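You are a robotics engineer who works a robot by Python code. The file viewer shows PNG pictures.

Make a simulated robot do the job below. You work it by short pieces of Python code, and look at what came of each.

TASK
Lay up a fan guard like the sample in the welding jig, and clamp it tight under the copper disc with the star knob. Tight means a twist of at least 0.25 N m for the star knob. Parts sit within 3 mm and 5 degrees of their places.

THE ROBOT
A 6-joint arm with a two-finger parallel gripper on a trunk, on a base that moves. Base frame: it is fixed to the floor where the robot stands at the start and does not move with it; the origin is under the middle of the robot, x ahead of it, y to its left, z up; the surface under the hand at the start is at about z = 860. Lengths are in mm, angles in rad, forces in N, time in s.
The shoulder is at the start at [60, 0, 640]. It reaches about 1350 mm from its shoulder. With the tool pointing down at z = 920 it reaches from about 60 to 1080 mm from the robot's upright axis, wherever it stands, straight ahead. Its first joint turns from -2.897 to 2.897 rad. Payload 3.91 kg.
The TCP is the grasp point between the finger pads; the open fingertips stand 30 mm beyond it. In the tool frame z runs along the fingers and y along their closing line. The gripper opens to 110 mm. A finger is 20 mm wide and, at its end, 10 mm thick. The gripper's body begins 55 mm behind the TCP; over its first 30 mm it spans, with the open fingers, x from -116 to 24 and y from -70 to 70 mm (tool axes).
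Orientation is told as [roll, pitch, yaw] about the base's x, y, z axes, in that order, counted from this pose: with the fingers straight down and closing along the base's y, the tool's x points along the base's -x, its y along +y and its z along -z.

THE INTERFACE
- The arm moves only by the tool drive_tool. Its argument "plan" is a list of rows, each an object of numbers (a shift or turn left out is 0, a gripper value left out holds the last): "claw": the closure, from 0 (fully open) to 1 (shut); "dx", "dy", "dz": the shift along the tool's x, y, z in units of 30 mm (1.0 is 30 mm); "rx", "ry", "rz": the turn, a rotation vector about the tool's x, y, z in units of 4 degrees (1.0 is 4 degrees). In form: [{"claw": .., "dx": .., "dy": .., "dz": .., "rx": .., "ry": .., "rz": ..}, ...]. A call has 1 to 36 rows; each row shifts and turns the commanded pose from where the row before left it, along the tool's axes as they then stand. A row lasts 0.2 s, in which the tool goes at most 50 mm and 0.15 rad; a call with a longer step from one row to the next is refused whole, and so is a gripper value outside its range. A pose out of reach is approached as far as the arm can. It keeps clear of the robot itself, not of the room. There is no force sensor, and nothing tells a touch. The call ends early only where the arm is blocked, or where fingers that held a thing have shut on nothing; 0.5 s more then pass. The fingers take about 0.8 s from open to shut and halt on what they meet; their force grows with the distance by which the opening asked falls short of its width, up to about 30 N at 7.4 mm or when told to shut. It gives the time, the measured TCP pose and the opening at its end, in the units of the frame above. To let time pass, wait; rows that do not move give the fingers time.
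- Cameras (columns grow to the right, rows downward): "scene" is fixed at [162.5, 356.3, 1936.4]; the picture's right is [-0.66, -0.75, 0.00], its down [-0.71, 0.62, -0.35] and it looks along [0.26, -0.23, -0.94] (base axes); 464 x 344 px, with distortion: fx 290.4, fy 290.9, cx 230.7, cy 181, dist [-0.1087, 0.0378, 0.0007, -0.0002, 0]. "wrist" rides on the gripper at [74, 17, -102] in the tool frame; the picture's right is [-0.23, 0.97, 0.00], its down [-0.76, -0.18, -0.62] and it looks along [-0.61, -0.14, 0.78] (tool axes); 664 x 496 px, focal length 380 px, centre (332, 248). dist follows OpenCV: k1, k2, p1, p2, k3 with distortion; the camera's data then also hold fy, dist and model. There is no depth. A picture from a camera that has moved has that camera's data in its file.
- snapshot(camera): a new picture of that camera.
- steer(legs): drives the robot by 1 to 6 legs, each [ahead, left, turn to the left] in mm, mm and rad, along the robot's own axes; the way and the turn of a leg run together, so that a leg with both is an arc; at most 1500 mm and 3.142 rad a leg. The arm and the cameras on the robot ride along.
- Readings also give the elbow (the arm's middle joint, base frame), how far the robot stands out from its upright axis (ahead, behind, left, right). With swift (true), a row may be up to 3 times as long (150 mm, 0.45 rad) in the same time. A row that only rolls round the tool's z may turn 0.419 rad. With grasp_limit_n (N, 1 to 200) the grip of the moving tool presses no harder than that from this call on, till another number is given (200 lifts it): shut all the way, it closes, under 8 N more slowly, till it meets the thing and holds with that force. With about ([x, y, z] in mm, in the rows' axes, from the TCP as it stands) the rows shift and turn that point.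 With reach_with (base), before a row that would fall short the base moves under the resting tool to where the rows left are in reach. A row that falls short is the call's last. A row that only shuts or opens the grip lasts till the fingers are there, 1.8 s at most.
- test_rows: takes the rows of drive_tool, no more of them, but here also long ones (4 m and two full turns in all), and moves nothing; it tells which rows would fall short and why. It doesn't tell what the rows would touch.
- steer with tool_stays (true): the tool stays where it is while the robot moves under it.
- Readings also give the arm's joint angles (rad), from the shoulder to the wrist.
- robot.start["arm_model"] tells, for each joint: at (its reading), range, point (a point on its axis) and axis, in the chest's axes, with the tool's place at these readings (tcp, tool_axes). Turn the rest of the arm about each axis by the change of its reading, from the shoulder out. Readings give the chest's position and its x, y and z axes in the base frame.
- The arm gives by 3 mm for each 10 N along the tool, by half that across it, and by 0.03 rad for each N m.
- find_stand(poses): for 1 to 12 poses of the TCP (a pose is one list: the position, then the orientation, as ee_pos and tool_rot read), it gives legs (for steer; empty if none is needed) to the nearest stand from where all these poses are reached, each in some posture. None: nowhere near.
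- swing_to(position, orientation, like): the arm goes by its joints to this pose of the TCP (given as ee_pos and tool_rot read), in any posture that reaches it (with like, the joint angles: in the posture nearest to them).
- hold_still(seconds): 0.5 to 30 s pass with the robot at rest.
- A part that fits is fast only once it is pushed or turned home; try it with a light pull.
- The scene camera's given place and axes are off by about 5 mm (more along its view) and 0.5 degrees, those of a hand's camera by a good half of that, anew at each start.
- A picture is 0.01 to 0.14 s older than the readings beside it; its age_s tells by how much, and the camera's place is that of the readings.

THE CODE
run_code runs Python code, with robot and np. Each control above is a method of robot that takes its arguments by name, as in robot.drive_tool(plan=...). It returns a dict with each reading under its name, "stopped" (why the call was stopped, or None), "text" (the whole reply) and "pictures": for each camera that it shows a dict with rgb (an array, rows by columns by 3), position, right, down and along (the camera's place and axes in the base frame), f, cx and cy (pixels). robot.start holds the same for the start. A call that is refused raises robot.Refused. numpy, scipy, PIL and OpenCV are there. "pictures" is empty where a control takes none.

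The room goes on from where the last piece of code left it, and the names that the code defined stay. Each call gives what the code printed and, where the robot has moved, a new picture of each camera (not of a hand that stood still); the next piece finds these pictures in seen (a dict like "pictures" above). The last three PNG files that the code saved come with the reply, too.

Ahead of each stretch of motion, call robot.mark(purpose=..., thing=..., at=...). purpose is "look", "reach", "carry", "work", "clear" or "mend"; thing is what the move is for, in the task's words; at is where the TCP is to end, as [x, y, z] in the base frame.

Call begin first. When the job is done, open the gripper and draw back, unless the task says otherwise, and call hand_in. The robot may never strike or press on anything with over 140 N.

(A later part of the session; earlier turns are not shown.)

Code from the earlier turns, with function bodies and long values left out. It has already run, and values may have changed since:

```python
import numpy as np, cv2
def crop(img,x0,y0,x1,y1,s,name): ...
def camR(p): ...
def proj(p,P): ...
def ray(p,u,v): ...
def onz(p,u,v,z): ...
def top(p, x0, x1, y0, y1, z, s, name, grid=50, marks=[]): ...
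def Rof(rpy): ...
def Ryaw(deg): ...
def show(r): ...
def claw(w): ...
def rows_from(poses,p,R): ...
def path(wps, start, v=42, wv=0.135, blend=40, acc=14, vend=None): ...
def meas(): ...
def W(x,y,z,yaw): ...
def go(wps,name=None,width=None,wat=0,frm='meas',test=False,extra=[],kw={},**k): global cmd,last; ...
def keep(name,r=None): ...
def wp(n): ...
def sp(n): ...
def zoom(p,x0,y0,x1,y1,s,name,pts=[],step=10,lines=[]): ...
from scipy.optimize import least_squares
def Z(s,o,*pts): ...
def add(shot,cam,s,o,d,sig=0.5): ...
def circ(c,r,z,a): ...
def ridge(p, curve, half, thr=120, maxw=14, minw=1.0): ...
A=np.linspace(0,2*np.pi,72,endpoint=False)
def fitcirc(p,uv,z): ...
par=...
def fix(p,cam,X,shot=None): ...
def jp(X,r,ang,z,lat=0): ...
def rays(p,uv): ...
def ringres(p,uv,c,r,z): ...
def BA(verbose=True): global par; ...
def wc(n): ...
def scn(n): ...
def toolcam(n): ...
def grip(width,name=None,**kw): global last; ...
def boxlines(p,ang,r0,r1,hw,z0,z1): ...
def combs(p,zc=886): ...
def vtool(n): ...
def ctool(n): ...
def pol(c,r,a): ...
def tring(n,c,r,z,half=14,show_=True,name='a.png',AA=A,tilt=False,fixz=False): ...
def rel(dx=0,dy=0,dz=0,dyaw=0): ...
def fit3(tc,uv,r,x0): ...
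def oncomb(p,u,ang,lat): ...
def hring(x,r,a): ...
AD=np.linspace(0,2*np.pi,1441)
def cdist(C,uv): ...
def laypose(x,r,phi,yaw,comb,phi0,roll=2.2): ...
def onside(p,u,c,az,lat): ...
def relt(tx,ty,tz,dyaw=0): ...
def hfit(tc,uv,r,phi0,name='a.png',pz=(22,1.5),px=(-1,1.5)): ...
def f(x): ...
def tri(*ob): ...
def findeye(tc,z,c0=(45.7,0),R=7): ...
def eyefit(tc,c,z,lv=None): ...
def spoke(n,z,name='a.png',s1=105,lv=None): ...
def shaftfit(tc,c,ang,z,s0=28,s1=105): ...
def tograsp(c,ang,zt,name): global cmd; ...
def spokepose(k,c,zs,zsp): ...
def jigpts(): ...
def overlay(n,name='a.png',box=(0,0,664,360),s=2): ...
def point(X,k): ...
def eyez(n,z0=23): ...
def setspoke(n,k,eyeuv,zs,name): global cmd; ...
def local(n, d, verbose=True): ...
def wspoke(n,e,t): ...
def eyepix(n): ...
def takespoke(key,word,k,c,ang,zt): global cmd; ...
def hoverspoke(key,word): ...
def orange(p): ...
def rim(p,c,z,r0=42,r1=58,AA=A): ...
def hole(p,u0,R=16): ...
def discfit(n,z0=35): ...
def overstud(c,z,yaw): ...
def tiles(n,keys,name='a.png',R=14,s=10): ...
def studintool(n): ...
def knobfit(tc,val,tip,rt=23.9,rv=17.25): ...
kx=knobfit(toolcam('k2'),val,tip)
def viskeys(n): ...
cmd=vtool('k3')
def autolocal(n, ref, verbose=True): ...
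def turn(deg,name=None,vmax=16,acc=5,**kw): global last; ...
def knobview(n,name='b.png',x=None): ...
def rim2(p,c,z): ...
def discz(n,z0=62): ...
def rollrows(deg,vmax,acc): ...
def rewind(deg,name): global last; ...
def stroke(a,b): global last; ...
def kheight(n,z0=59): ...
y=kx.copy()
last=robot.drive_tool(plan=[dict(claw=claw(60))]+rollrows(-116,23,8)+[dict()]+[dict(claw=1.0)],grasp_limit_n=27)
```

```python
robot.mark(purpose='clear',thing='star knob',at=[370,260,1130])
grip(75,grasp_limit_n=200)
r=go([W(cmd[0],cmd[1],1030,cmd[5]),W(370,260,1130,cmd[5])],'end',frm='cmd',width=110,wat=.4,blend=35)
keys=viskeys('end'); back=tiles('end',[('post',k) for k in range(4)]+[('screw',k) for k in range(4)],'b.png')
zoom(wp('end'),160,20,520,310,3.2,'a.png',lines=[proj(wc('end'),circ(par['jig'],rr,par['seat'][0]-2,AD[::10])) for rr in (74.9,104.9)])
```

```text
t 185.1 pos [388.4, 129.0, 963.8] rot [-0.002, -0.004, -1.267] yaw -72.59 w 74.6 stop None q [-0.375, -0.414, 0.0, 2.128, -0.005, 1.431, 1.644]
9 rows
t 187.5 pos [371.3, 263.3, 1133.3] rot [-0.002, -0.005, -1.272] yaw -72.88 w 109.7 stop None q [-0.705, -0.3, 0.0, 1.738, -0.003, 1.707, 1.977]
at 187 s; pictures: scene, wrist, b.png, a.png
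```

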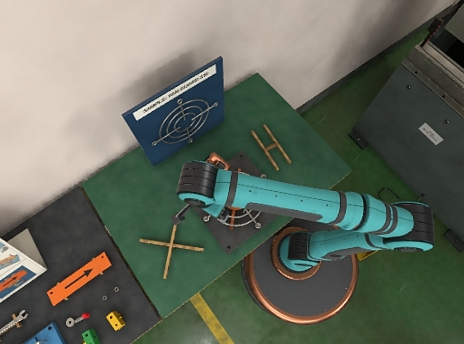

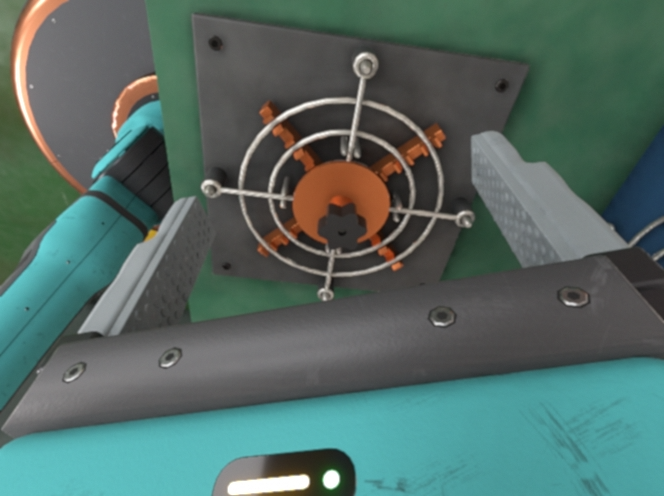

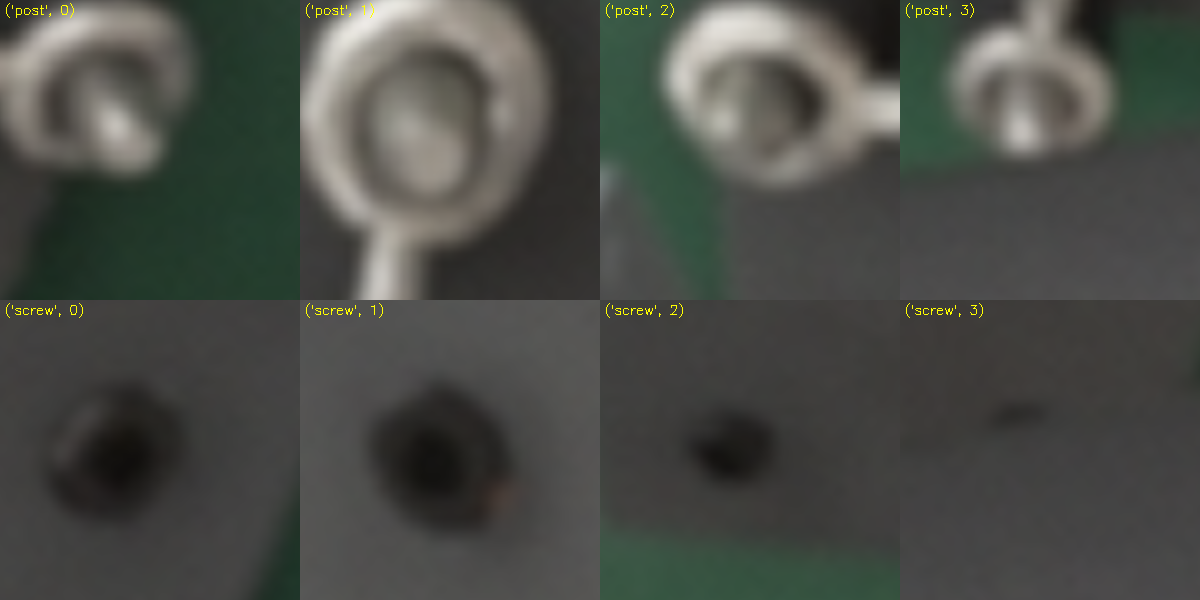

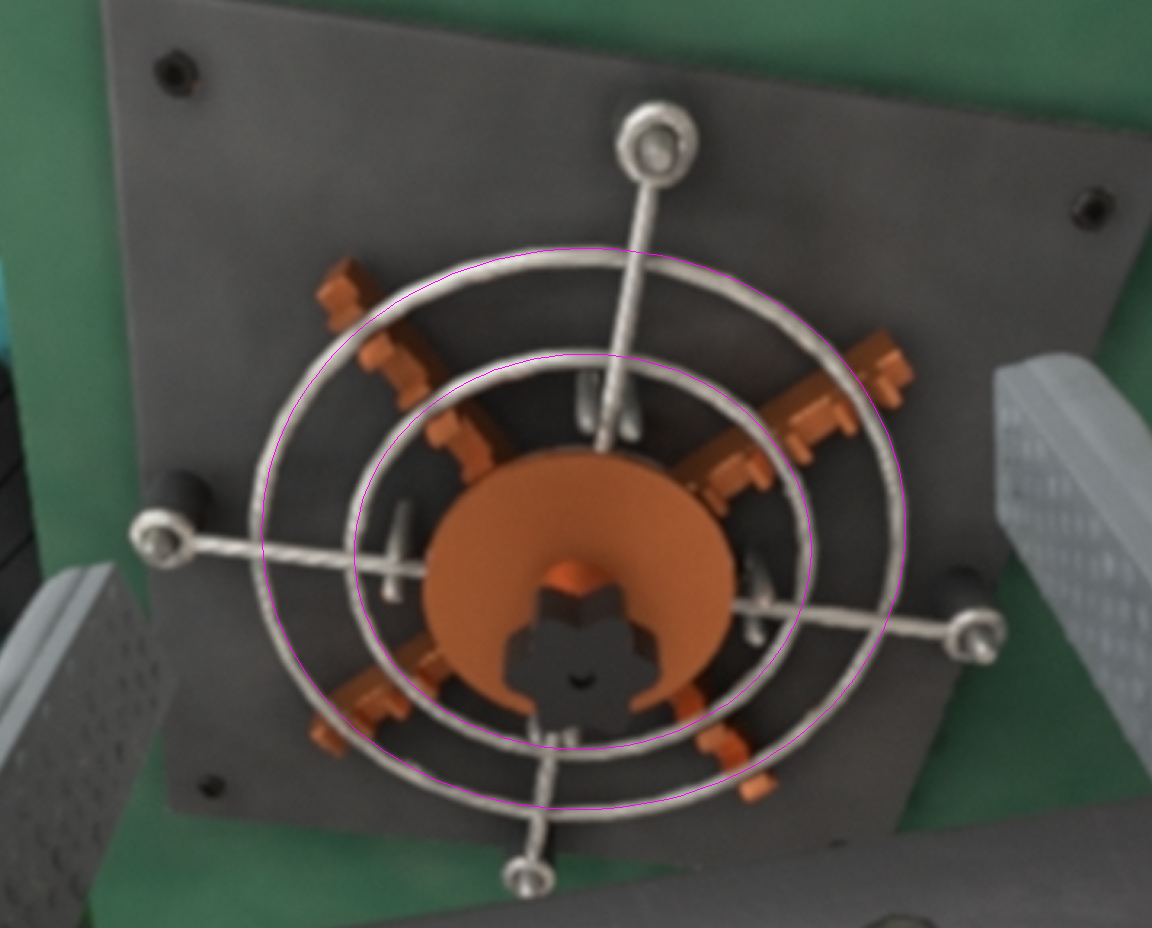

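```python
local('end',back({('post',0):(135,150),('post',1):(432,162),('screw',0):(119,458),('screw',1):(434,462),('screw',2):(729,457)}))
p=wc('end'); zr=par['seat'][0]-2
for rr in (74.9,104.9):
    uv=ridge(p,proj(p,circ(par['jig'],rr,zr,A)),7); s=least_squares(lambda x:ringres(p,uv,x[:2],rr,zr),par['jig'][:2],loss='soft_l1',f_scale=.4); print(rr,(s.x-par['jig'][:2]).round(2),len(uv),np.std(s.fun).round(2))
q=scn('d1')
for rr in (44.9,74.9,104.9):
    uv=ridge(q,proj(q,circ(par['jig'],rr,zr,A)),2.6,thr=70); s=least_squares(lambda x:ringres(q,uv,x[:2],rr,zr),par['jig'][:2],loss='soft_l1',f_scale=.2); print('scene',rr,(s.x-par['jig'][:2]).round(2),len(uv))
for k,(e,t) in enumerate((((975,635),(742,606)),((657,145),(603,446)),((162,537),(420,570)),((528,878),(547,765)))):
    E,T=[onz(p,*u,zr+4) for u in Z(3.2,(160,20),e,t)]
    print('spoke',k,(E-point(par,('post',k)))[:2].round(1),round((np.degrees(np.arctan2(*(E-T)[1::-1]))-par['jig'][2]-90*k+180)%360-180,1))
```

```text
end [ 371.86  260.69 1130.3    -0.11   -0.24  -73.02] res [-0.5  0.2  0.  -0.1  1.1 -0.3 -0.  -0.3  0.6  0.   0.3  1.  -0.  -0.8 -0.3 -0.4]
74.9 [-0.68  0.64] 59 0.17
104.9 [-1.51 -0.19] 63 0.17
scene 44.9 [ 0.98 -0.8 ] 64
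scene 74.9 [0.14 0.28] 63
scene 104.9 [-1.   -0.42] 67
spoke 0 [-0.1 -0.7] -0.3
spoke 1 [-0.   0.5] -0.3
spoke 2 [-0.8 -0.4] -0.6
spoke 3 [-0.8 -2.8] 0.2
at 187 s; pictures: none, as the robot has not moved
```

Request:
hand_in()

```text
Handed in.
```

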